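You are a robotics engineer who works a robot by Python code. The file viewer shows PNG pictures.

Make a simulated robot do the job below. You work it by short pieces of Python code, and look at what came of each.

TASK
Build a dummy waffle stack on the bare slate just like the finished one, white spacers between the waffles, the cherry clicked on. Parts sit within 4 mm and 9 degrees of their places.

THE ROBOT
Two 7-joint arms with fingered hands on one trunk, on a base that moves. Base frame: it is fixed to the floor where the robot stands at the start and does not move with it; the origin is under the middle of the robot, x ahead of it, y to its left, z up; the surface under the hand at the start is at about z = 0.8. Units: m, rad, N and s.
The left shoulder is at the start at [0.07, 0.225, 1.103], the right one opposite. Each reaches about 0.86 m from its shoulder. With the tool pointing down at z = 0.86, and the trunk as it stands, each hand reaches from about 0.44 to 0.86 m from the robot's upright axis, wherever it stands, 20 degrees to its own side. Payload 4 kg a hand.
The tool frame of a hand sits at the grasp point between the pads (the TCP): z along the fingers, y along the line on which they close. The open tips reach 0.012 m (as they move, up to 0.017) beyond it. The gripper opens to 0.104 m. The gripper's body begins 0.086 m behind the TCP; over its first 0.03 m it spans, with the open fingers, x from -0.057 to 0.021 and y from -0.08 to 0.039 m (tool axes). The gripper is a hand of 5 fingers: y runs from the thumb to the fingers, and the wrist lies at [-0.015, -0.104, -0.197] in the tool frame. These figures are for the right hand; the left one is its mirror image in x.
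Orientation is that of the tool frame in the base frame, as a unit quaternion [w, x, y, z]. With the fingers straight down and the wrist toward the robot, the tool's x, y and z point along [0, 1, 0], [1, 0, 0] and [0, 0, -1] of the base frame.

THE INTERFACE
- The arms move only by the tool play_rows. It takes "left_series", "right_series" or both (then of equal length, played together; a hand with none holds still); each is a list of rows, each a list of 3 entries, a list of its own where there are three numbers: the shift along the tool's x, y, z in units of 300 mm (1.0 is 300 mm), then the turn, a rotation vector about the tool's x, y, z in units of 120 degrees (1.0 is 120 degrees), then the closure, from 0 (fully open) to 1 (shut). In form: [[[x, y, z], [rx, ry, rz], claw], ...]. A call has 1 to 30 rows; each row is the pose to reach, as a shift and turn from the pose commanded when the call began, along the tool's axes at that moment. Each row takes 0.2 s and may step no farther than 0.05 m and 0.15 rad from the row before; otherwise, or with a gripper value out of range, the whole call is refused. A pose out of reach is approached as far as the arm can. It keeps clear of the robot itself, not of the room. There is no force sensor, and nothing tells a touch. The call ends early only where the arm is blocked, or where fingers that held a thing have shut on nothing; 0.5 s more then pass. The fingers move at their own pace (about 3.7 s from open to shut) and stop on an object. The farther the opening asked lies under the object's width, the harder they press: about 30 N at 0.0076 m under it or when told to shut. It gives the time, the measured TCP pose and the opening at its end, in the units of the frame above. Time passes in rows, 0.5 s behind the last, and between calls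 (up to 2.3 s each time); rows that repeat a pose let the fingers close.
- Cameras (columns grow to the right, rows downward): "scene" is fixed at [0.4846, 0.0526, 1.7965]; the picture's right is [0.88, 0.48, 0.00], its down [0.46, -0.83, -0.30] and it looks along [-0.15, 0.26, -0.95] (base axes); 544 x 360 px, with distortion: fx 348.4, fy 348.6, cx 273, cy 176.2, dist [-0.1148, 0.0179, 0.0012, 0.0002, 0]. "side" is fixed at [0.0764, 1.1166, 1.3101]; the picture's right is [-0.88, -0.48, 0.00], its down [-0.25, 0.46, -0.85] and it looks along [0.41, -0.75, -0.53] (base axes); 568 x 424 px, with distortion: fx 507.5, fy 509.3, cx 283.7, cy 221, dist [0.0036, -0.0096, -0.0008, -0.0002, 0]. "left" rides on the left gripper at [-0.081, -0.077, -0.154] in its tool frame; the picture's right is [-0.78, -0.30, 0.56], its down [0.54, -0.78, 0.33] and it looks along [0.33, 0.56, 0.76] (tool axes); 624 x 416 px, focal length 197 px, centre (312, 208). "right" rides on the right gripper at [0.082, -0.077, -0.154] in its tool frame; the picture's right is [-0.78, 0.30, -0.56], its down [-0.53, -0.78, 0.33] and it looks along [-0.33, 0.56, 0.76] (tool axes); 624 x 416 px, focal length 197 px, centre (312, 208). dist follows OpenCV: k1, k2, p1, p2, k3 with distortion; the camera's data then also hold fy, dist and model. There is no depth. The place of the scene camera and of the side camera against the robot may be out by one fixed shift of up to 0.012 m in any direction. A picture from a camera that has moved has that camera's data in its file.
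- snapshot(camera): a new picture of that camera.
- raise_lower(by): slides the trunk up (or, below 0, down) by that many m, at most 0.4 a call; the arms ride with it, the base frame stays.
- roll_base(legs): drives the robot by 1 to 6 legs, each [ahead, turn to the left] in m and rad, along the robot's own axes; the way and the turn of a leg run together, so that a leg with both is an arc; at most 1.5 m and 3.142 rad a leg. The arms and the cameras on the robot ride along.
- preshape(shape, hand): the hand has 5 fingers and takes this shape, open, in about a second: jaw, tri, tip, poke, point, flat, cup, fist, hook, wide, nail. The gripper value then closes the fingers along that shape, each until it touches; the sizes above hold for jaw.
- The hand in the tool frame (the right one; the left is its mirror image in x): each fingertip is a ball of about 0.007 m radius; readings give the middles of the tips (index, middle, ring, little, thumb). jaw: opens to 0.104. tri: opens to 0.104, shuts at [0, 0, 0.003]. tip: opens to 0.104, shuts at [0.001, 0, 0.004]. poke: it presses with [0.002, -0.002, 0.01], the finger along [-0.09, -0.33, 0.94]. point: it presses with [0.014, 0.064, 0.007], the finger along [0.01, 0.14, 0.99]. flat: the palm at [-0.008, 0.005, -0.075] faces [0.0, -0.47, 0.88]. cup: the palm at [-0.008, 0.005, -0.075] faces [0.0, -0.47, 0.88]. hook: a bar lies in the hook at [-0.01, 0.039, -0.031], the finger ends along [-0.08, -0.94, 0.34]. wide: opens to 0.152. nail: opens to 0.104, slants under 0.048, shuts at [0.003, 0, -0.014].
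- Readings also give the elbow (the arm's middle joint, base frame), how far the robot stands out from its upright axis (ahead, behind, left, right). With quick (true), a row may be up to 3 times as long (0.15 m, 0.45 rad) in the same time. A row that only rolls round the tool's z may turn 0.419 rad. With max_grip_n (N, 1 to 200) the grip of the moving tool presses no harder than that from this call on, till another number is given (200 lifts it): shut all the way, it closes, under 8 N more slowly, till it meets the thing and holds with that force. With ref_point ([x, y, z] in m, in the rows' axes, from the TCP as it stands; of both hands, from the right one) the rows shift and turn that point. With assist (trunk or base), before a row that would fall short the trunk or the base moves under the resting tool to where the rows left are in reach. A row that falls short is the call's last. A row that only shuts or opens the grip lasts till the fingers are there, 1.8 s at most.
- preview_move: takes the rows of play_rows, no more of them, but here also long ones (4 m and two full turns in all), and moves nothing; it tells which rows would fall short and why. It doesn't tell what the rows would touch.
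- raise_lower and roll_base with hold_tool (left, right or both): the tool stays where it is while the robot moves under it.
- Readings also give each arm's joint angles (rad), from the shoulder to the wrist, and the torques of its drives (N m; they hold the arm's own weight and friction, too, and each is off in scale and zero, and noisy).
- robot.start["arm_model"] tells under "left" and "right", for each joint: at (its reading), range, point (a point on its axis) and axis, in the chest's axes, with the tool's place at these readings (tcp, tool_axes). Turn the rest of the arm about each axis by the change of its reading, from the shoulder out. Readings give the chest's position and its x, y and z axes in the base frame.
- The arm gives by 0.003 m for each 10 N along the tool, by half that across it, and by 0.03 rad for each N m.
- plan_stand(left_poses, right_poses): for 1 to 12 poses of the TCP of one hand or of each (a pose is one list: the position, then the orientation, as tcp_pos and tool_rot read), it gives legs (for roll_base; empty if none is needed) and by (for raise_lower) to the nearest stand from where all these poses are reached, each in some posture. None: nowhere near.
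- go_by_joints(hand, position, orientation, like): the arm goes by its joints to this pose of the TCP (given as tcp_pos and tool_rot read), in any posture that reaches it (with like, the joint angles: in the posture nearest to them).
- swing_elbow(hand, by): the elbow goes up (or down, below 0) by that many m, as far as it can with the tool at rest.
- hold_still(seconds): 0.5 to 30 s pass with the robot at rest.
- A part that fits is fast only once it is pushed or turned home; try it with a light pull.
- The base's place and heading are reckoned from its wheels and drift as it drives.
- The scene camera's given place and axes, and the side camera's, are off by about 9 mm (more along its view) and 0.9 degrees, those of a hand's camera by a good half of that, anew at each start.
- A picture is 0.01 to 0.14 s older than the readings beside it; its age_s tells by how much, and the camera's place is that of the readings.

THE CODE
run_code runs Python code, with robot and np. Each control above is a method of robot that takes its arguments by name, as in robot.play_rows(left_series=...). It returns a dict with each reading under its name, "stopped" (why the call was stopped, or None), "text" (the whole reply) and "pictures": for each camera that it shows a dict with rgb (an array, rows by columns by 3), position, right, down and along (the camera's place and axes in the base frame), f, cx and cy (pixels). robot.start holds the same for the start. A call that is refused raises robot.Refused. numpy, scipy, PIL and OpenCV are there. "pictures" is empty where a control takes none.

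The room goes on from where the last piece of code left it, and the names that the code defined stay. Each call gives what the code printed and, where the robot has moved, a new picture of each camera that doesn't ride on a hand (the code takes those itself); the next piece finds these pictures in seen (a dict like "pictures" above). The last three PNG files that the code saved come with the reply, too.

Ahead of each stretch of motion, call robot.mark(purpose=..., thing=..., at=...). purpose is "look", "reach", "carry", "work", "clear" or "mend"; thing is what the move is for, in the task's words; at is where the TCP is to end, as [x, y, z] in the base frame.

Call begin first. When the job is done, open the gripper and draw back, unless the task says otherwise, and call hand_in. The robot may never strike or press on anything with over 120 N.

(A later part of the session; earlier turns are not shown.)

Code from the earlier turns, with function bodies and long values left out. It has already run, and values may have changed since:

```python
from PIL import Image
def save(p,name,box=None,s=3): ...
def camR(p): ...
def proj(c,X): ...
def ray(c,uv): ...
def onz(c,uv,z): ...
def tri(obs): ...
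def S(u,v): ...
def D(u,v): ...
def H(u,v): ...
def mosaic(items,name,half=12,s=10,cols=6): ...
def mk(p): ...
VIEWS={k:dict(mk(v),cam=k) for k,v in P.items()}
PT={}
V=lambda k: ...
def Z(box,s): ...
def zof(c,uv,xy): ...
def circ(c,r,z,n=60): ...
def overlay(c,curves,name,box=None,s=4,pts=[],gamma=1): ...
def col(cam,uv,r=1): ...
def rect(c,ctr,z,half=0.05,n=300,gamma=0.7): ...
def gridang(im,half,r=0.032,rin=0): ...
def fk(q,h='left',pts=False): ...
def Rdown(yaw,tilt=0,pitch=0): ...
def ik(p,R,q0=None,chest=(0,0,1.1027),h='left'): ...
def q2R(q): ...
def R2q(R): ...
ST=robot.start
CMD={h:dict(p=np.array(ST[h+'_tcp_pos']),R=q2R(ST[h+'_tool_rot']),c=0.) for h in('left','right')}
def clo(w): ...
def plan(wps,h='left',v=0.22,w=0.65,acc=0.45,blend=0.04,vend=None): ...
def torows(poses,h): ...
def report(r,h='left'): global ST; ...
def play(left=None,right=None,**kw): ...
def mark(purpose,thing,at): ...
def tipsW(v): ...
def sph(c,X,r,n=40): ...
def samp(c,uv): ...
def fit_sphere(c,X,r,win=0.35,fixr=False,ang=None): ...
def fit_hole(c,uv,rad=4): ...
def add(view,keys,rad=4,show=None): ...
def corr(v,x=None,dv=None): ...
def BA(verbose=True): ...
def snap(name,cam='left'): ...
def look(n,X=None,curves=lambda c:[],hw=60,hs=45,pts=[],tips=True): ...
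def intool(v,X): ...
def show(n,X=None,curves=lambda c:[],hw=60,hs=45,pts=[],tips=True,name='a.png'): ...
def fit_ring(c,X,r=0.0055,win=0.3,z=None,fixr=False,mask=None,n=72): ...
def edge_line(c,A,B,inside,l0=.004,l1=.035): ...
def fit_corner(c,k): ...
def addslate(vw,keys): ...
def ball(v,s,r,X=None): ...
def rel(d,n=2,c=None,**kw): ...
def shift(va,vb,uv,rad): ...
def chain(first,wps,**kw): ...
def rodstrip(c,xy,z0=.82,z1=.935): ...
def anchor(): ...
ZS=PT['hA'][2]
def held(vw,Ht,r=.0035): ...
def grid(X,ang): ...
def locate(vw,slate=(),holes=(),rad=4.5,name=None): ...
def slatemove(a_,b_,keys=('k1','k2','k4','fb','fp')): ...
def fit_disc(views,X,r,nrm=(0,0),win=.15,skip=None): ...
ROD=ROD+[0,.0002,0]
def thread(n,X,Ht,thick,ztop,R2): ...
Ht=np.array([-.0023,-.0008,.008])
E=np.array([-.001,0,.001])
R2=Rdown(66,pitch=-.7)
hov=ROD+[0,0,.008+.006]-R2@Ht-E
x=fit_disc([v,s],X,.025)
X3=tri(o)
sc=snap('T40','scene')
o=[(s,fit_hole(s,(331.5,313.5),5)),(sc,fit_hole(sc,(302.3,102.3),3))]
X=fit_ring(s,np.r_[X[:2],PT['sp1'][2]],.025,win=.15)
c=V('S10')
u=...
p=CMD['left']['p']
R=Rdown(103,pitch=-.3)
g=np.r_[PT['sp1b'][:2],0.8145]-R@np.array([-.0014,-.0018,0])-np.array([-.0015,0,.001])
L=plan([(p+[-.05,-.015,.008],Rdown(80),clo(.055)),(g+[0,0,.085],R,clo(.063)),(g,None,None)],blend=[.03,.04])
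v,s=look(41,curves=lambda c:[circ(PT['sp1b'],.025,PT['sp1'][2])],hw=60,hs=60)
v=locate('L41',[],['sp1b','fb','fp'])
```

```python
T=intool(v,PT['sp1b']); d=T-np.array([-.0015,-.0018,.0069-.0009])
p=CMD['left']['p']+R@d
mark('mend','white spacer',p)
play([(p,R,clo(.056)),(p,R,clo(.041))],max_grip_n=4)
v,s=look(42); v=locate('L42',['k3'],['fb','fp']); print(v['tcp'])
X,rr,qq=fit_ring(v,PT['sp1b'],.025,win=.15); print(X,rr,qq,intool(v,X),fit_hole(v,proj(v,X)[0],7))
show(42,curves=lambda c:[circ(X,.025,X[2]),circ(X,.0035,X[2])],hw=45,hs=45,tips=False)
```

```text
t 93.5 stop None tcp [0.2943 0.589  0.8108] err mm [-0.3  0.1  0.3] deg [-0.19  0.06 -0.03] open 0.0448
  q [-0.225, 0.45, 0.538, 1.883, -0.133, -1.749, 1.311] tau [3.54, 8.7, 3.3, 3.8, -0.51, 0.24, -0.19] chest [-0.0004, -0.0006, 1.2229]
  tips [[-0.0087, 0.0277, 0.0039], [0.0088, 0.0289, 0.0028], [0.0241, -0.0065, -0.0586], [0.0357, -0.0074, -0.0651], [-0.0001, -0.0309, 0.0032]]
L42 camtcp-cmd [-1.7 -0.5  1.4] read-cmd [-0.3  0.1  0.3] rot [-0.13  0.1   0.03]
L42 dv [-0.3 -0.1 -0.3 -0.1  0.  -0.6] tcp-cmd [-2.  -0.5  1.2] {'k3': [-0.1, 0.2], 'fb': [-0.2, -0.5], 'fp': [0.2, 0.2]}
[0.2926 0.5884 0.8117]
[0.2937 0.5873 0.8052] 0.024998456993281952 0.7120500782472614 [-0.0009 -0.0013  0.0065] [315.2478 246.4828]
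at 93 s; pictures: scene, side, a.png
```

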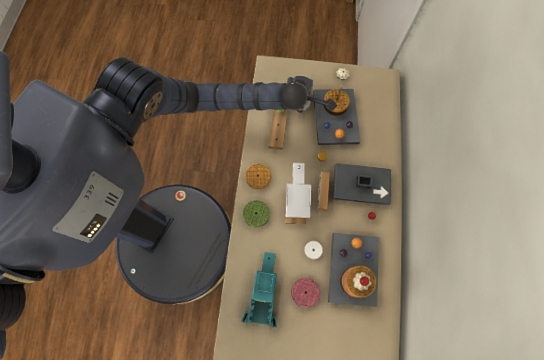

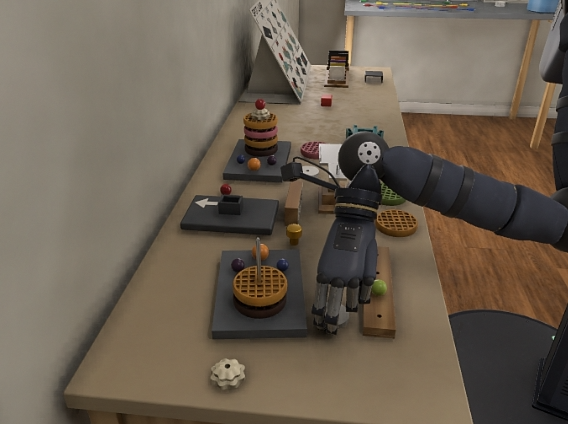

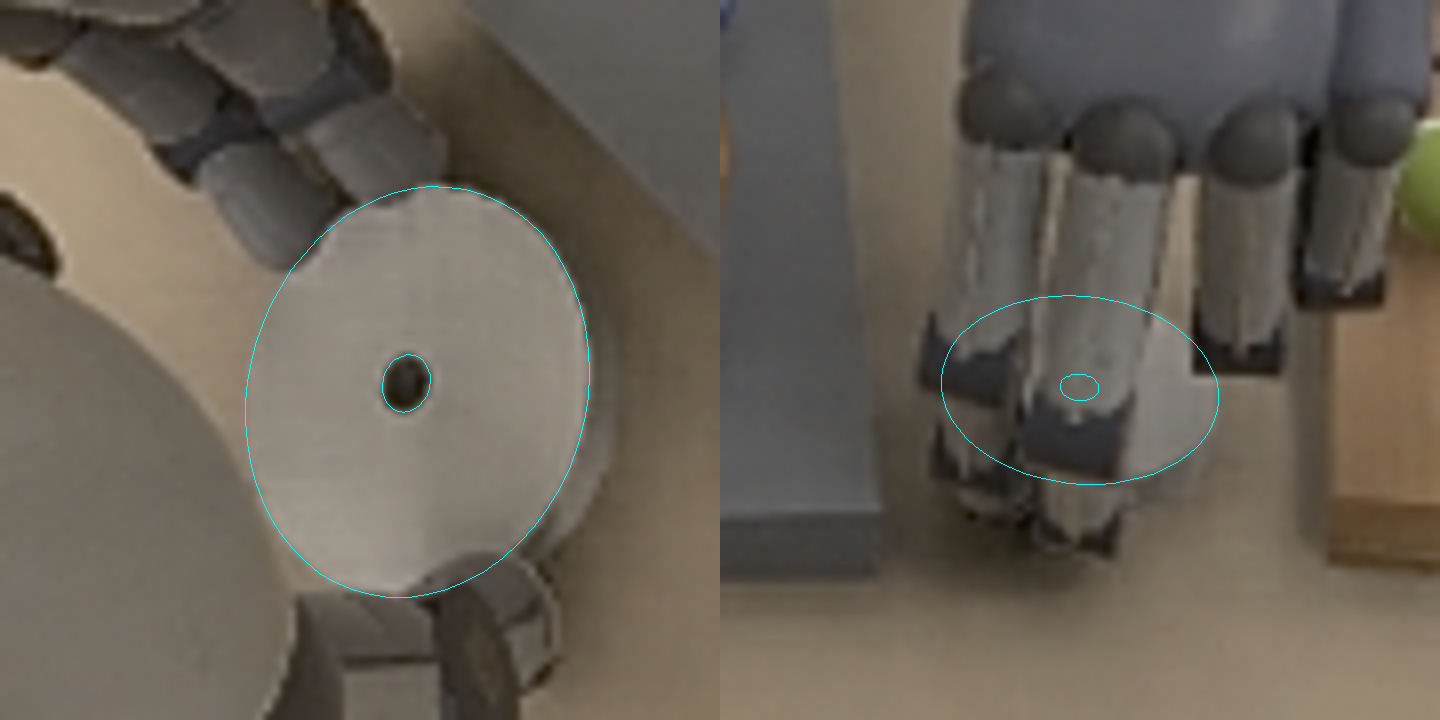

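```python
Ht=intool(v,X)
mark('carry','white spacer',np.r_[ROD[:2],.866])
cl=CMD['left']['c']; play([(p+[0,0,z],R,cl) for z in (.004,.012,.022)])
v,s=look(43); v=locate('L43',['k3'],['fb','fp']); X=v['tcp']+v['Rt']@Ht
def inhand(a_,b_):
    print(b_,fit_hole(V(b_),np.array([316.,246.5]),7),[shift(a_,b_,np.array(u),r_).round(2) for u,r_ in (([321.,226],5),([326.,276],6),([314.,219],6),([302.,226],6))])
inhand('L42','L43')
show(43,curves=lambda c:[circ(X,.025,X[2]),circ(X,.0035,X[2])],hw=45,hs=45,tips=False)
```

```text
t 94.6 stop None tcp [0.2951 0.5898 0.8352] err mm [0.5 0.9 2.7] deg [-0.08  0.07 -0.03] open 0.0436
  q [-0.213, 0.469, 0.559, 1.925, -0.122, -1.808, 1.281] tau [3.96, 9.83, 3.08, 4.14, -0.5, 0.24, -0.13] chest [-0.0003, -0.0004, 1.2229]
  tips [[-0.0087, 0.0277, 0.0039], [0.0088, 0.0289, 0.0028], [0.0249, -0.0046, -0.0616], [0.0368, -0.0064, -0.0674], [-0.0003, -0.0292, 0.0031]]
L43 camtcp-cmd [-0.7  1.7  0.9] read-cmd [0.5 0.9 2.7] rot [-0.1   0.11  0.02]
L43 dv [-1.  -1.   0.4 -0.1 -0.  -0.3] tcp-cmd [-1.7  0.7  1.3] {'k3': [-0.1, 0.3], 'fb': [-0.2, -0.5], 'fp': [0.2, 0.2]}
L43 [314.9388 246.4557] [array([ 0.42, -0.02]), array([ 0.02, -0.51]), array([0.18, 0.17]), array([-0.58,  0.73])]
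at 95 s; pictures: scene, side, a.png
```

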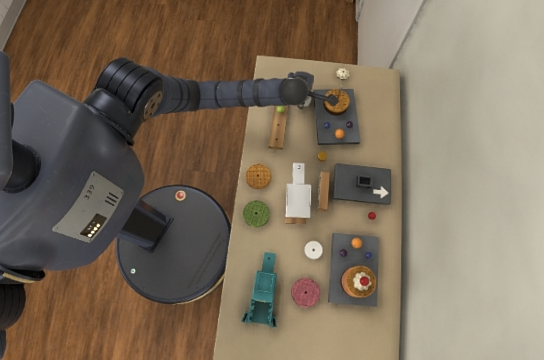

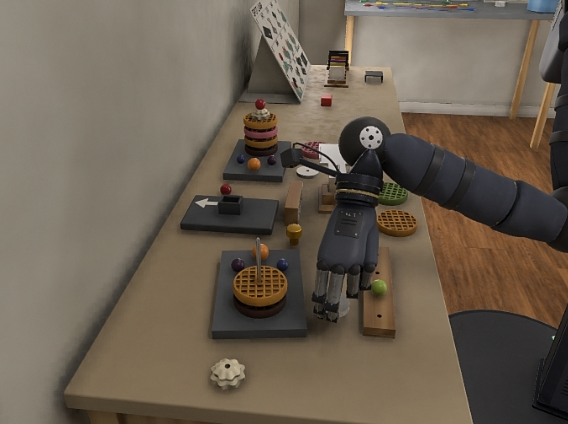

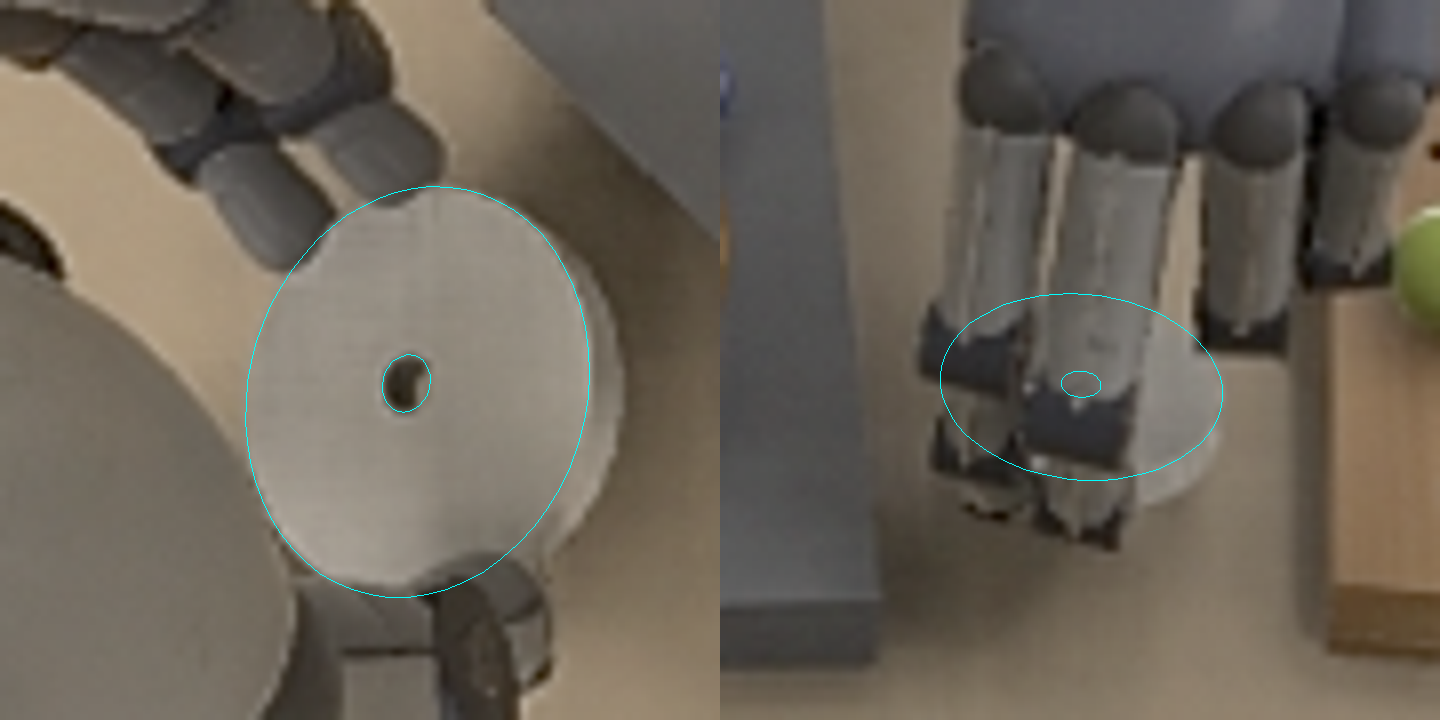

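```python
v=snap('L44'); inhand('L42','L44'); print(robot.snapshot(camera='left').keys())
```

```text
L44 camtcp-cmd [-0.7  1.7  0.9] read-cmd [0.5 0.9 2.7] rot [-0.1   0.11  0.02]
L44 [314.9384 246.4561] [array([ 0.39, -0.01]), array([ 0.01, -0.51]), array([0.17, 0.17]), array([-0.59,  0.75])]
dict_keys(['stopped', 'text', 'taken', 'pictures'])
at 95 s; pictures: none, as the robot has not moved
```

```python
Ht=Ht+[0,0,.0004]; E=np.array([-.0017,.0002,.001])
R2=Rdown(72,pitch=-.3); hov=ROD+[0,0,.008+.006]-R2@Ht-E; p=CMD['left']['p']
play(plan([(np.r_[p[:2]+[.012,.004],hov[2]+.012],Rdown(80,pitch=-.3),None),(hov+[0,0,.014],R2,None),(hov,None,None)],blend=[.04,.012],v=.17,acc=.35))
v,s=look(45); v=locate('L45',['k1','k2','k4'],['fo','fb','fp']); inhand('L43','L45'); X=held('L45',Ht)
x=fit_disc([v,s],X,.025); print(intool(v,x[:3]),(x[:3]-ROD)*1000)
show(45,curves=lambda c:[circ(X,.025,X[2]),circ(X,.0035,X[2]),np.array([ROD,ROD-[0,0,.074]])],hw=60,hs=36,tips=False)
st=[rodstrip(V(k),ROD[:2]) for k in ['S40','L40','L41','L42','L43','L45']]
print([x_[1][:2].round(2) for x_ in st]); Image.fromarray(np.hstack([x_[0] for x_ in st])).save('b.png')
```

```text
t 96.7 stop None tcp [0.394  0.6256 0.9445] err mm [ 0.   0.1 -0.5] deg [-0.06  0.06  0.05] open 0.0436
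  q [-0.028, 0.785, 0.531, 1.838, 0.243, -1.728, 0.873] tau [6.85, 12.68, 4.83, 3.4, -0.45, 0.67, -0.13] chest [-0.0005, -0.0003, 1.2225]
  tips [[-0.0087, 0.0277, 0.0039], [0.0088, 0.0289, 0.0028], [0.0249, -0.0046, -0.0616], [0.0368, -0.0064, -0.0674], [-0.0003, -0.0292, 0.0031]]
L45 camtcp-cmd [-0.  -0.2 -0.1] read-cmd [ 0.   0.1 -0.5] rot [-0.15 -0.03  0.1 ]
L45 dv [-1.6  0.1 -0.6 -0.   0.2 -0.1] tcp-cmd [-1.7 -0.1 -0.7] {'k1': [-0.0, 0.0], 'k2': [0.1, 0.0], 'k4': [0.0, 0.1], 'fo': [-0.0, 0.2], 'fb': [-0.1, -0.2], 'fp': [0.1, -0.0]}
L45 [314.8997 246.3483] [array([0.62, 0.31]), array([-0.04, -0.11]), array([0.15, 0.27]), array([-0.12,  0.57])]
hole r 3.55 q 0.83 slip [-0.  0.  0.] to rod top [ 0.  -0.3 12.3] tcp-cmd [-1.7 -0.1 -0.7]
disc [0.3926 0.6239 0.9381] tilt [3.2 0.5] q 0.64 92
[-0.0007 -0.0013  0.0062] [-0.1397 -0.3401 13.0086]
[array([-0.84, -0.54]), array([0.93, 0.37]), array([ 1.  , -0.03]), array([ 1.  , -0.01]), array([ 1.  , -0.01]), array([0.88, 0.48])]
at 97 s; pictures: scene, side, a.png, b.png
```

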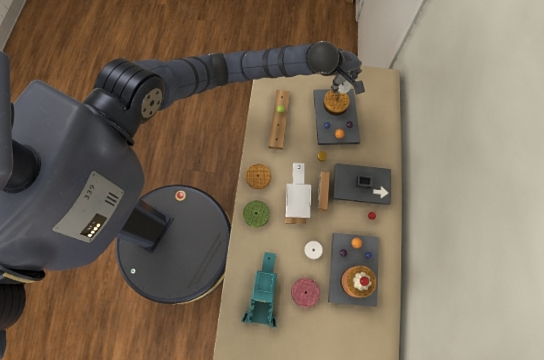

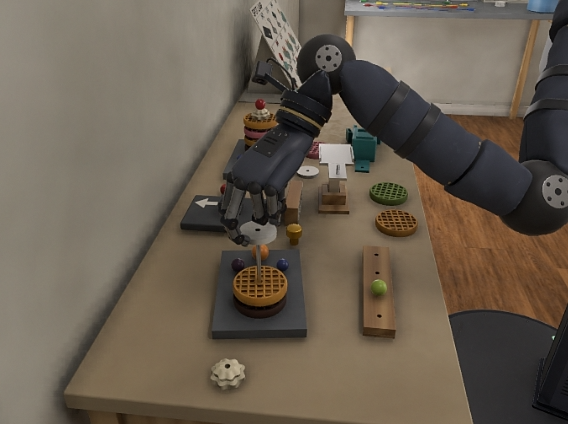

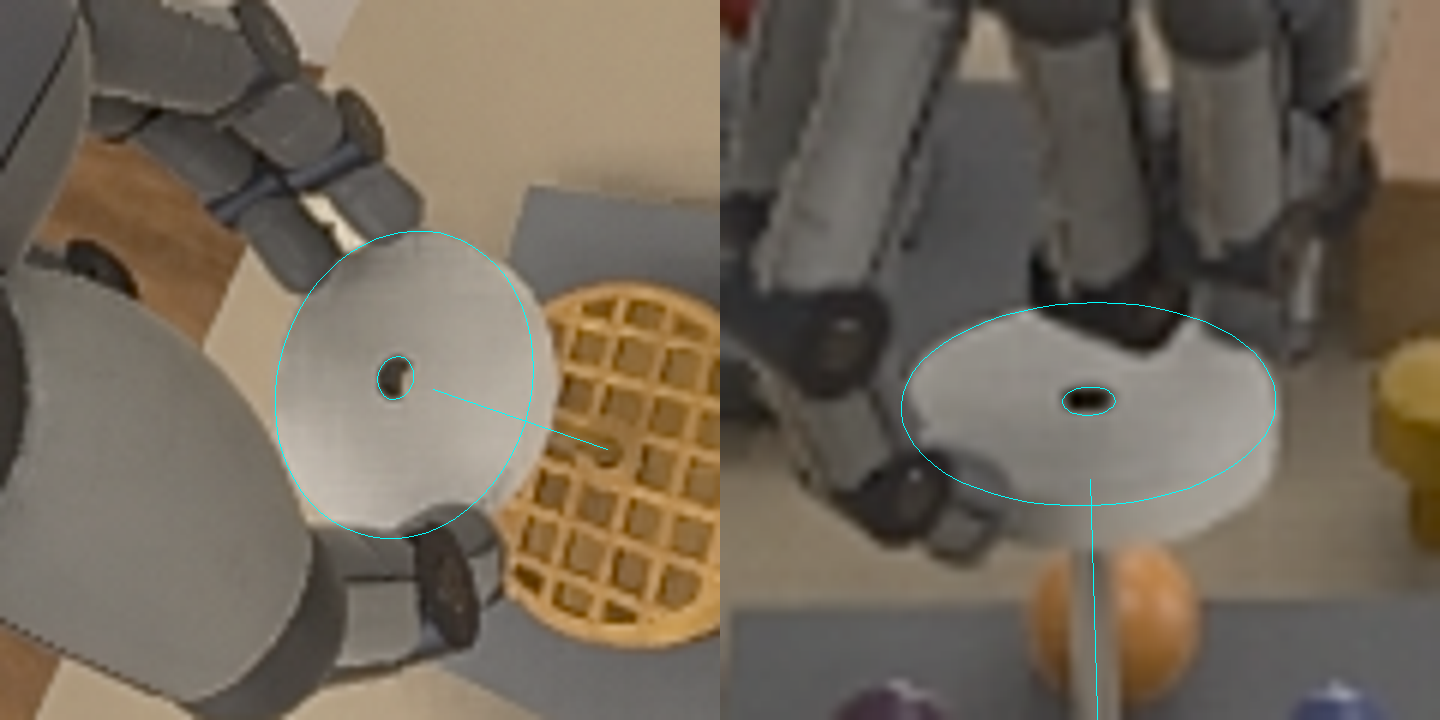

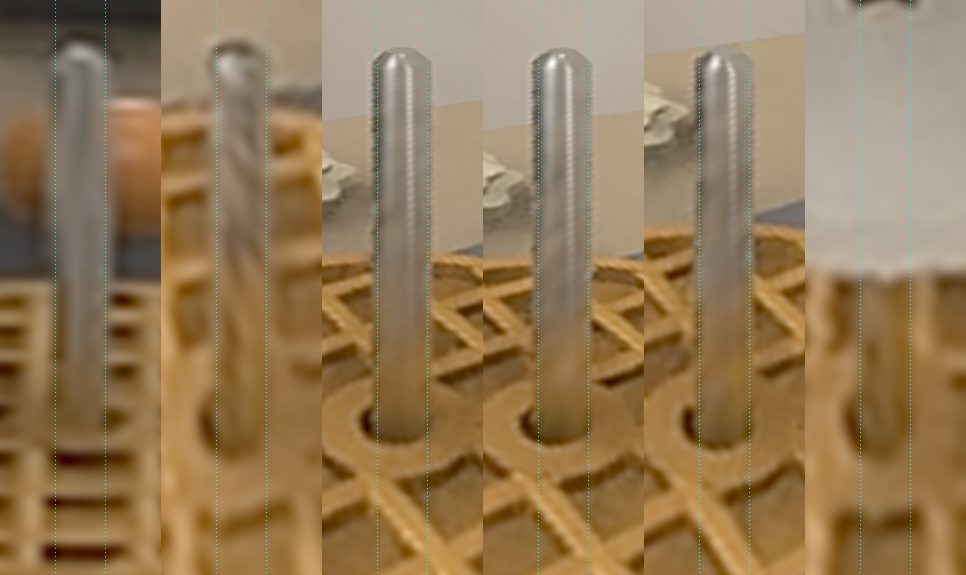

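```python
ROD=ROD+[-.00015,0,0]
thread(45,X,Ht,.008,ZS+.0436+.0008,R2)
v,s=look(46); v=locate('L46',['k1'],['fo','fb','fp']); X=v['tcp']+v['Rt']@Ht; print(X,intool(v,ROD))
show(46,curves=lambda c:[circ(X,.025,X[2])],hw=72,hs=45,tips=False)
p=CMD['left']['p']
for y in (-20,0,10):
    R=Rdown(y); g=np.r_[PT['pink'][:2],0.8185]-R@np.array([-.0014,-.0022,0])
    L=plan([(p+[0,0,.115],None,None),(np.array([.53,.33,.985]),Rdown(y+15),clo(.094)),(g+[-.01,0,.15],R,None),(g,None,None)],blend=[.03,.1,.06])
    print(y,len(L),robot.preview_move(left_series=torows(L,'left'))['text'])
print(PT['pink'],PT['sp3'],PT['mcherry'])
```

```text
t 97.7 stop None tcp [0.3942 0.6265 0.9324] err mm [0.4 0.7 0.7] deg [ 0.04 -0.07  0.05] open 0.0436
  q [-0.042, 0.768, 0.525, 1.826, 0.227, -1.695, 0.876] tau [6.16, 12.48, 4.38, 3.26, -0.37, 0.63, -0.15] chest [-0.0004, -0.0003, 1.2225]
  tips [[-0.0087, 0.0277, 0.0039], [0.0088, 0.0289, 0.0028], [0.0249, -0.0046, -0.0616], [0.0368, -0.0064, -0.0674], [-0.0003, -0.0292, 0.0031]]
L45t camtcp-cmd [-1.2  0.2  0.2] read-cmd [0.4 0.7 0.7] rot [-0.06  0.    0.18]
in-hand shift [[-0.06, -0.04], [-0.04, -0.01], [-0.16, 0.07]]
t 99.2 stop None tcp [0.3939 0.6263 0.87  ] err mm [0.1 0.5 2.9] deg [ 0.04 -0.07  0.05] open 0.0431
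  q [-0.099, 0.695, 0.482, 1.747, 0.169, -1.532, 0.916] tau [5.71, 11.59, 4.72, 4.37, -0.4, 0.6, -0.16] chest [-0.0004, -0.0004, 1.2228]
  tips [[-0.0087, 0.0277, 0.0039], [0.0088, 0.0289, 0.0028], [0.0249, -0.0046, -0.0616], [0.0368, -0.0064, -0.0674], [-0.0003, -0.0292, 0.0031]]
L46 camtcp-cmd [-1.5  1.   1.8] read-cmd [0.1 0.5 2.9] rot [-0.03  0.05  0.18]
L46 dv [-0.2 -0.4 -1.2  0.   0.2 -1.2] tcp-cmd [-1.7  0.6  0.6] {'k1': [0.1, 0.3], 'fo': [0.1, 0.2], 'fb': [-0.2, -0.5], 'fp': [0.0, -0.1]}
[0.3925 0.6249 0.8608] [-0.001  -0.0017 -0.0575]
-20 24 every row is in reach
left fingertips at the last pose, as now bent (base frame): [[0.592, 0.057, 0.816], [0.599, 0.073, 0.817], [0.573, 0.1, 0.882], [0.575, 0.112, 0.888], [0.541, 0.085, 0.817]]
0 23 every row is in reach
left fingertips at the last pose, as now bent (base frame): [[0.597, 0.066, 0.816], [0.598, 0.084, 0.817], [0.564, 0.101, 0.882], [0.562, 0.113, 0.888], [0.539, 0.076, 0.817]]
10 23 every row is in reach
left fingertips at the last pose, as now bent (base frame): [[0.598, 0.072, 0.816], [0.596, 0.09, 0.817], [0.559, 0.1, 0.882], [0.555, 0.111, 0.888], [0.539, 0.071, 0.817]]
[0.5671 0.0738 0.8115] [0.5341 0.1871 0.8052] [0.6711 0.1606 0.9258]
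at 99 s; pictures: scene, side, a.png
```

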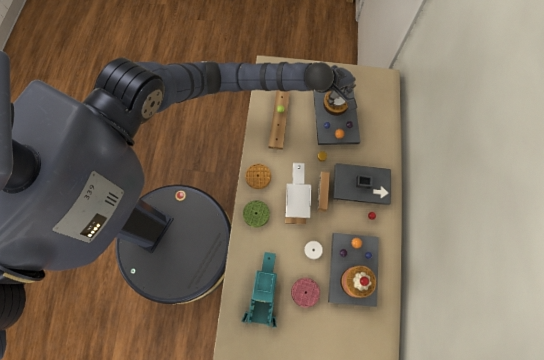

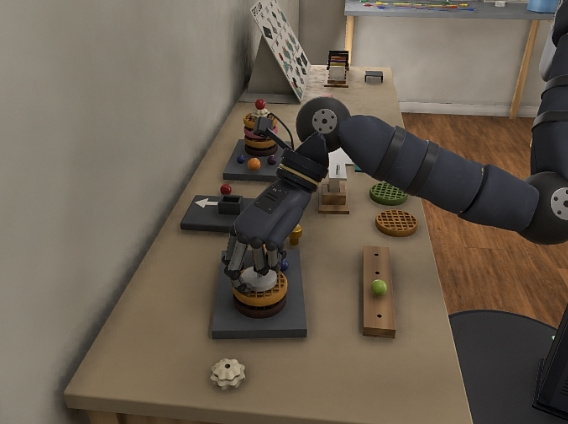

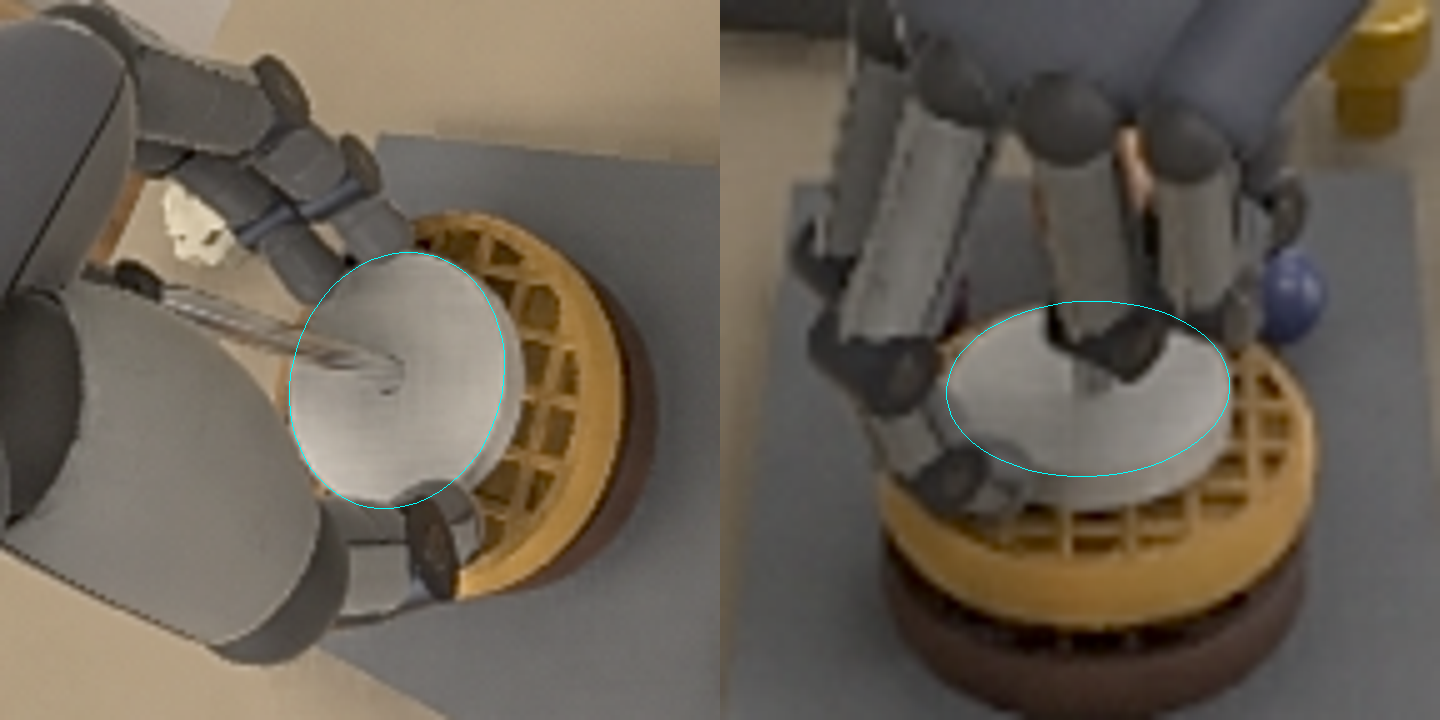

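```python
p=CMD['left']['p']
mark('clear','white spacer',p)
play([(p,R2,clo(.058))],max_grip_n=8)
R=Rdown(-32); g=np.r_[PT['pink'][:2],0.8185]-R@np.array([-.0014,-.0022,0])-np.array([-.001,0,.0008])
mark('reach','pink waffle',g)
play(plan([(p+[0,0,.11],None,clo(.07)),(np.array([.53,.33,.985]),Rdown(12),clo(.094)),(g+[-.005,0,.14],R,None),(g,None,None)],blend=[.03,.1,.06]))
print(ST['left_elbow'])
v,s=look(47,curves=lambda c:[circ(PT['pink'],.037,PT['pink'][2])],hw=72,hs=36)
Xw,rr,q=fit_ring(v,onz(v,fit_hole(v,proj(v,PT['pink'])[0],6),PT['pink'][2]),.0035,win=.6); print(Xw,rr,q,intool(v,Xw))
overlay(v,[],'b.png',s=2,pts=list(PT.values()),gamma=.8)
```

```text
t 100.5 stop None tcp [0.3936 0.6262 0.8699] err mm [-0.2  0.4  2.8] deg [ 0.04 -0.07  0.05] open 0.0581
  q [-0.101, 0.693, 0.483, 1.749, 0.169, -1.532, 0.916] tau [6.06, 12.53, 4.37, 4.0, -0.4, 0.55, -0.13] chest [-0.0004, -0.0004, 1.2227]
  tips [[-0.0089, 0.0362, 0.0035], [0.0088, 0.0355, 0.0042], [0.0252, -0.0076, -0.0572], [0.037, -0.0075, -0.0635], [0.0003, -0.037, 0.0026]]
t 105.4 stop None tcp [0.5701 0.0738 0.8187] err mm [-0.6 -0.   1. ] deg [-0.  -0.  -0.1] open 0.0941
  q [0.511, 0.316, -0.642, 1.599, 0.503, -1.182, 0.084] tau [13.49, -0.77, 3.94, 4.79, 0.08, 0.87, -0.1] chest [-0.0003, -0.0004, 1.223]
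  tips [[-0.0094, 0.0536, 0.0036], [0.0092, 0.0543, 0.0037], [0.0249, -0.0085, -0.0566], [0.0361, -0.0081, -0.0617], [0.0004, -0.0555, 0.0028]]
[0.2361, 0.3185, 0.9521]
L47 camtcp-cmd [0.1 1.7 0.1] read-cmd [-0.6 -0.   1. ] rot [ 0.15 -0.05 -0.05]
[0.5661 0.0751 0.8115] 0.0034645733334543924 1.0 [-0.0028 -0.0038  0.0063]
at 105 s; pictures: scene, side, a.png, b.png
```

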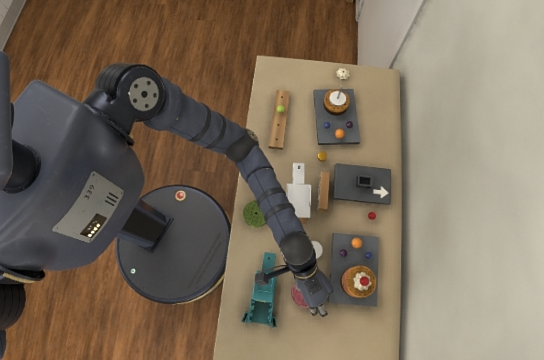

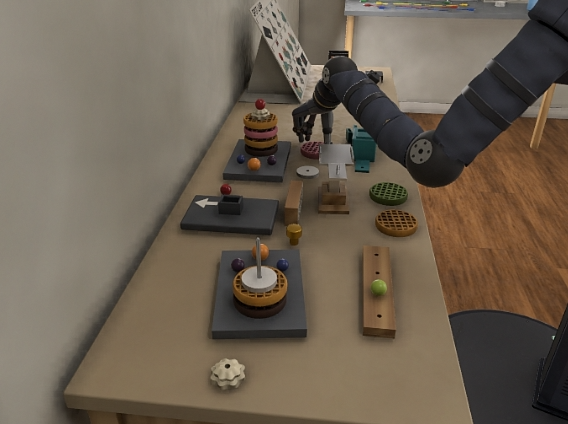

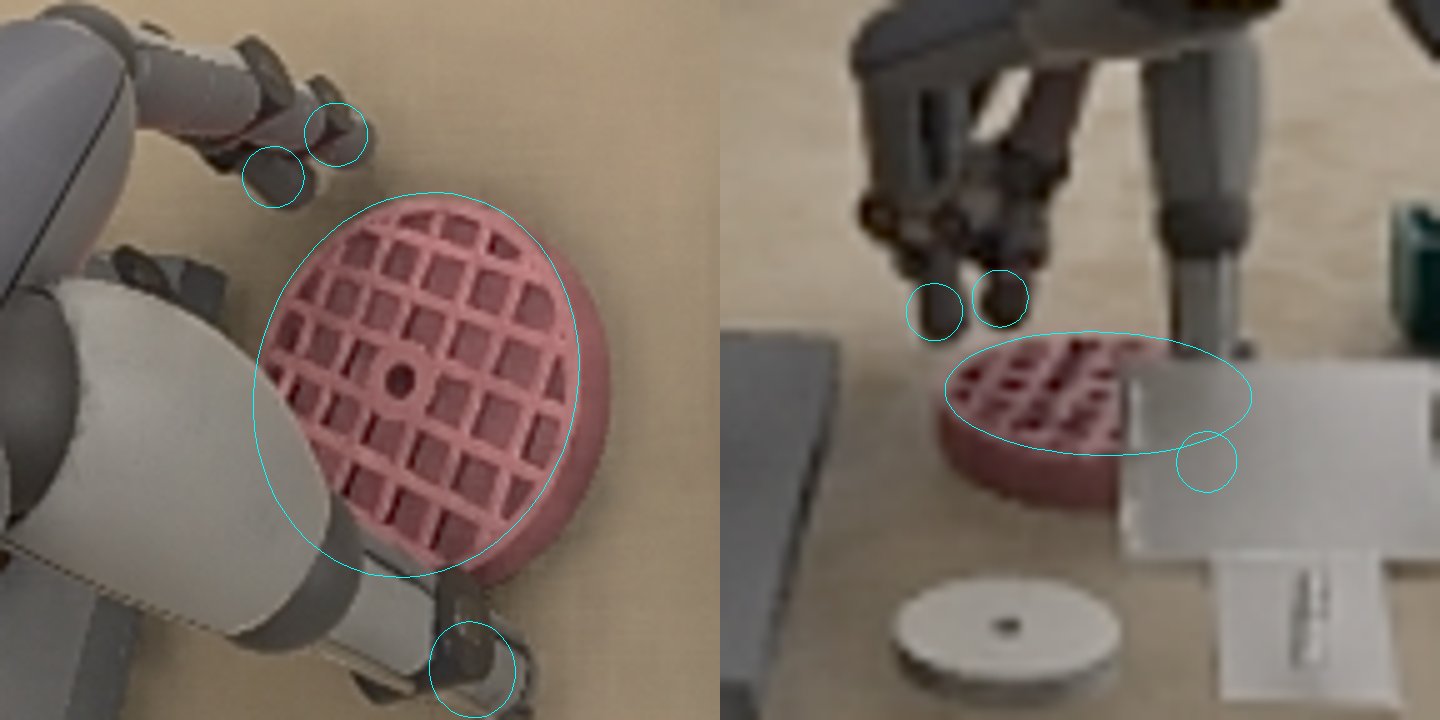

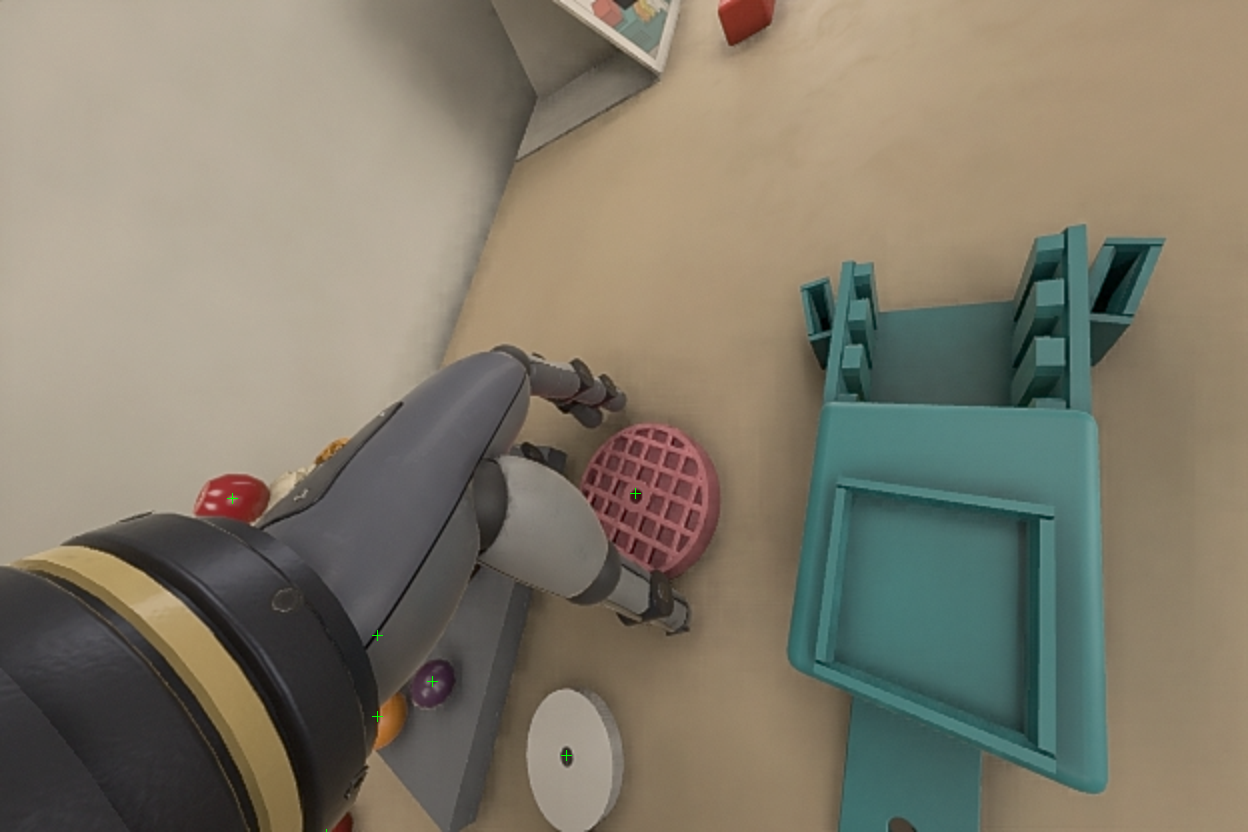

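```python
v=locate('L47',[],['pink','sp3','mpurple']); Xw,rr,q=fit_ring(v,onz(v,fit_hole(v,proj(v,PT['pink'])[0],6),PT['pink'][2]),.0035,win=.6); T=intool(v,Xw); ga=gridang(rect(v,Xw,Xw[2]),.05,r=.028); print(T,ga)
def grab_waffle(n,T,name,R):
    v0=V('L%s'%n); d=T-np.array([-.0012,-.0022,.0027]); assert np.linalg.norm(d)<.008
    p=CMD['left']['p']+R@d
    mark('reach',name,p)
    play([(p,R,clo(.087)),(p,R,clo(.066))],max_grip_n=8)
    assert 0.069<ST['left_opening']<0.078
    k='L%sg'%n; snap(k); VIEWS[k]['dv']=np.r_[v0['tcp']+R@d-VIEWS[k]['tcp'],0,0,0]; v=V(k); z=PT['pink'][2]
    Xw,rr,q=fit_ring(v,onz(v,fit_hole(v,np.array([313.5,246.]),6),z),.0035,win=.6); Ht=intool(v,Xw); print('Ht',Ht,rr,q); return Ht
Ht=grab_waffle(47,T,'pink waffle',R); p=CMD['left']['p']
R2=Rdown(-32+90+30.7-ga[0]); E=np.array([-.0015,0,.0006])
hov=ROD+[0,0,.014+.006]-R2@Ht-E
mark('carry','pink waffle',np.r_[hov[:2],.876])
play(plan([(p+[-.005,0,.15],None,None),(np.array([.53,.33,.985]),Rdown(12),None),(hov+[0,0,.025],R2,None),(hov,None,None)],blend=[.06,.1,.02]))
v,s=look(48); v=locate('L48',['k1','k2'],['fo','fb','fp']); X=held('L48',Ht)
show(48,curves=lambda c:[circ(X,.037,X[2]),circ(X,.0035,X[2]),circ(ROD,.025,ZS+.0436)]+grid(X,30.7),hw=72,hs=36,tips=False)
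```

```text
L47 dv [-0.  -1.3  1.3 -0.2  0.2  0.5] tcp-cmd [0.  0.3 1.4] {'pink': [-0.1, -0.3], 'sp3': [-0.1, 0.1], 'mpurple': [0.2, 0.1]}
[-0.0022 -0.0032  0.0076] (11, np.float64(0.011))
t 106.8 stop None tcp [0.5694 0.075  0.8143] err mm [0.  1.5 1.5] deg [0.   0.   0.05] open 0.0729
  q [0.504, 0.316, -0.644, 1.595, 0.497, -1.173, 0.084] tau [14.0, -0.84, 3.78, 4.64, 0.2, 0.83, -0.16] chest [-0.0003, -0.0006, 1.223]
  tips [[-0.0081, 0.042, 0.0038], [0.0089, 0.0433, 0.004], [0.0249, -0.0064, -0.0603], [0.0348, -0.0071, -0.0658], [0.0003, -0.0451, 0.0029]]
L47g camtcp-cmd [-0.4  1.3  1.2] read-cmd [0.  1.5 1.5] rot [ 0.02 -0.01  0.03]
Ht [-0.0011 -0.0019  0.0027] 0.0034383677822992973 1.0
t 111.5 stop None tcp [0.3934 0.6258 0.9483] err mm [-0.  -0.5  1.1] deg [-0.11  0.01 -0.1 ] open 0.0713
  q [0.003, 0.801, 0.494, 1.826, 0.211, -1.785, 0.962] tau [6.49, 13.75, 4.17, 3.81, -0.47, 0.43, -0.09] chest [-0.0003, -0.0004, 1.2223]
  tips [[-0.0088, 0.0426, 0.0032], [0.0087, 0.0416, 0.0038], [0.0249, -0.0041, -0.0662], [0.0375, -0.0058, -0.0702], [-0.0008, -0.0442, 0.0031]]
L48 camtcp-cmd [-1.4 -1.6  0.3] read-cmd [-0.  -0.5  1.1] rot [-0.09 -0.   -0.02]
L48 dv [ 0.2  1.1 -0.3  0.   0.  -0.2] tcp-cmd [-1.1 -0.4  0. ] {'k1': [-0.1, 0.1], 'k2': [0.1, 0.1], 'fo': [-0.2, 0.1], 'fb': [-0.1, -0.4], 'fp': [0.2, -0.1]}
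hole r 3.44 q 1.0 slip [ 0.1 -0.   0. ] to rod top [ 0.4 -0.5 19.4] tcp-cmd [-1.1 -0.4  0. ]
at 111 s; pictures: scene, side, a.png
```

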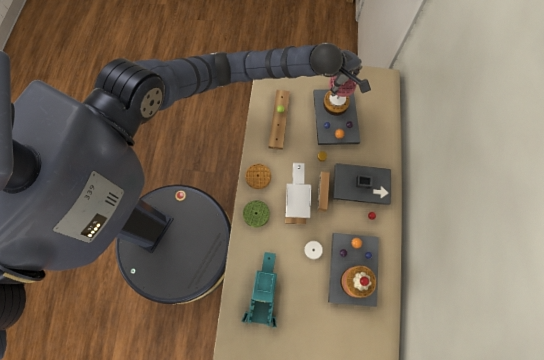

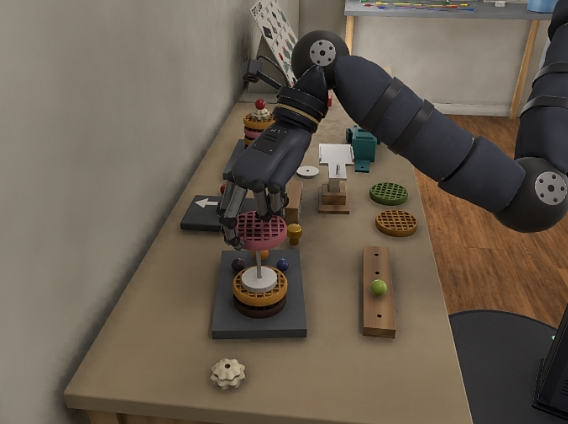

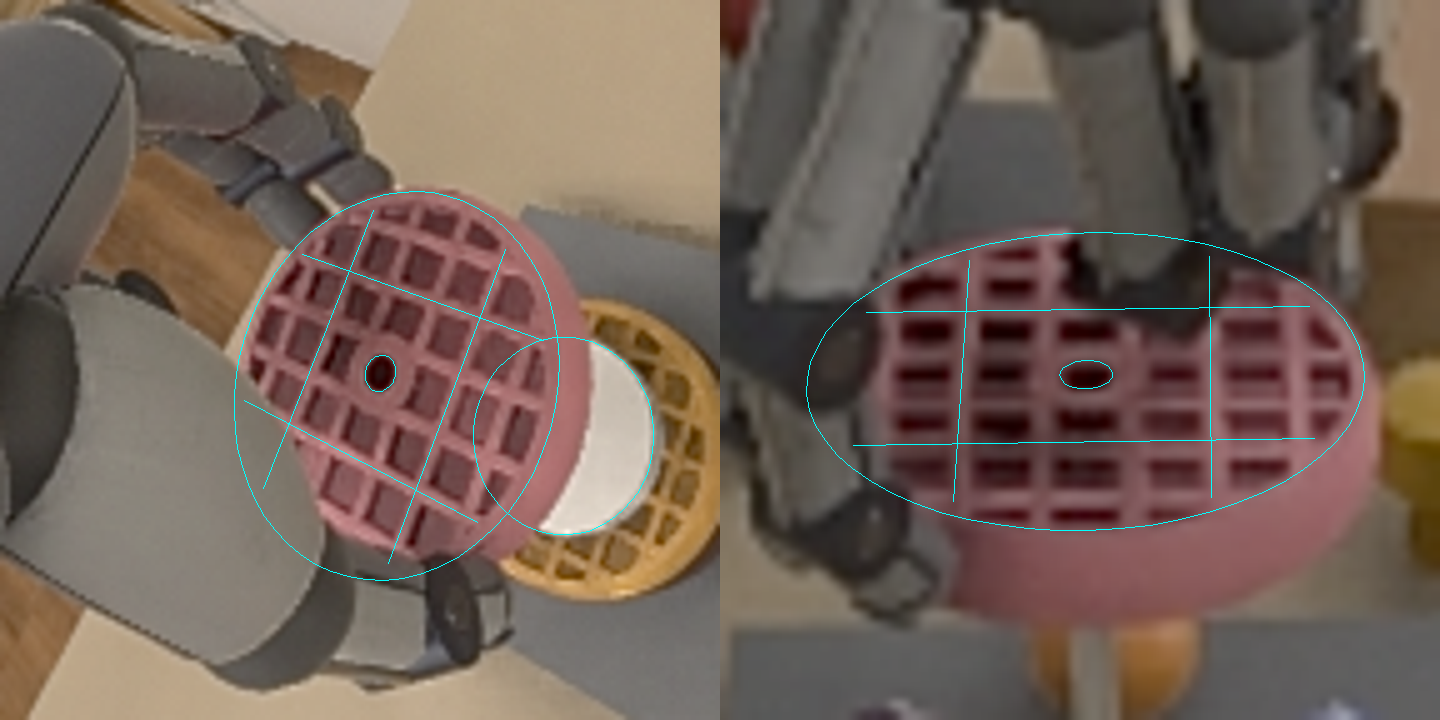

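```python
thread(48,X,Ht,.014,ZS+.0576,R2)
v,s=look(49); v=locate('L49',['k1'],['fo','fb','fp']); X=v['tcp']+v['Rt']@Ht; print(X)
show(49,curves=lambda c:[circ(X,.037,X[2])],hw=72,hs=45,tips=False)
PL=onz(V('scene'),[S(343,748),S(441,751),S(444,619),S(347,615)],0.901); print('plate',PL,tri([(V('scene'),S(441,751)),(V('side'),D(719,252)),(V('left'),H(948,236))]))
MS=onz(V('scene'),[S(533,814),S(516,1088)],0.8154); print('model slate edge',MS)
for y in (-25,-35,-45,-55):
    R=Rdown(y); t=np.r_[PT['sp3'][:2],.812]-R@np.array([-.0012,-.0015,0]); print(y,((PL-t)@R).round(3).tolist(),((MS-t)@R).round(3).tolist())
w=V('left'); c=V('side')
for nm,uv,xt in [('thumb base',(915,210),0),('thumb mid',(945,440),0),('heel',(1040,120),.035),('heel2',(930,205),.04),('palm',(730,245),.04),('palm2',(560,330),.04)]:
    d=w['Rt'].T@ray(c,Z((260,0),8)(*uv))[0]; o=intool(w,c['t']); print(nm,o+d*(xt-o[0])/d[0])
```

```text
t 112.6 stop None tcp [0.3936 0.6281 0.9334] err mm [0.6 1.3 0.6] deg [ 0.   0.  -0.1] open 0.0713
  q [-0.014, 0.782, 0.49, 1.81, 0.197, -1.749, 0.965] tau [6.86, 13.0, 4.37, 3.42, -0.54, 0.65, -0.08] chest [-0.0003, -0.0003, 1.2223]
  tips [[-0.0088, 0.0426, 0.0032], [0.0087, 0.0416, 0.0038], [0.0249, -0.0041, -0.0662], [0.0375, -0.0058, -0.0702], [-0.0008, -0.0442, 0.0031]]
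L48t camtcp-cmd [-0.6 -0.9  0.8] read-cmd [0.6 1.3 0.6] rot [ 0.05  0.04 -0.03]
in-hand shift [[-0.01, 0.01], [0.01, 0.01], [-0.0, -0.01]]
t 114.0 stop None tcp [0.3929 0.6287 0.8773] err mm [-0.1  1.9  1.9] deg [-0.11  0.01 -0.1 ] open 0.0713
  q [-0.07, 0.717, 0.456, 1.744, 0.148, -1.607, 1.007] tau [6.71, 12.59, 4.4, 3.9, -0.51, 0.44, -0.19] chest [-0.0004, -0.0004, 1.2223]
  tips [[-0.0088, 0.0426, 0.0032], [0.0087, 0.0416, 0.0038], [0.0249, -0.0041, -0.0662], [0.0375, -0.0058, -0.0702], [-0.0008, -0.0442, 0.0031]]
L49 camtcp-cmd [-0.7  0.4  1.4] read-cmd [-0.1  1.9  1.9] rot [ 0.09  0.1  -0.07]
L49 dv [-1.   0.2 -1.   0.1  0.1 -0.3] tcp-cmd [-1.7  0.5  0.4] {'k1': [-0.1, 0.0], 'fo': [0.0, 0.2], 'fb': [-0.0, -0.2], 'fp': [0.1, -0.0]}
[0.3919 0.6253 0.8731]
plate [[0.427  0.2142 0.901 ]
 [0.4839 0.2429 0.901 ]
 [0.4453 0.3237 0.901 ]
 [0.387  0.295  0.901 ]] [0.483  0.2431 0.8997]
model slate edge [[0.5619 0.2531 0.8154]
 [0.6334 0.0814 0.8154]]
-25 [[-0.022, -0.11, -0.089], [0.028, -0.071, -0.089], [0.085, -0.14, -0.089], [0.034, -0.18, -0.089]] [[0.07, -0.004, -0.003], [-0.055, 0.133, -0.003]]
-35 [[-0.04, -0.105, -0.089], [0.016, -0.075, -0.089], [0.06, -0.153, -0.089], [0.003, -0.184, -0.089]] [[0.069, -0.017, -0.003], [-0.031, 0.14, -0.003]]
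-45 [[-0.058, -0.096, -0.089], [0.003, -0.076, -0.089], [0.033, -0.161, -0.089], [-0.029, -0.182, -0.089]] [[0.065, -0.029, -0.003], [-0.006, 0.143, -0.003]]
-55 [[-0.073, -0.085, -0.089], [-0.01, -0.076, -0.089], [0.004, -0.164, -0.089], [-0.06, -0.174, -0.089]] [[0.059, -0.04, -0.003], [0.02, 0.142, -0.003]]
thumb base [ 0.     -0.0441 -0.0905]
thumb mid [ 0.     -0.052  -0.0586]
heel [ 0.035  -0.0729 -0.1105]
heel2 [ 0.04   -0.0602 -0.0993]
palm [ 0.04   -0.0314 -0.0913]
palm2 [ 0.04   -0.0059 -0.0771]
at 114 s; pictures: scene, side, a.png
```

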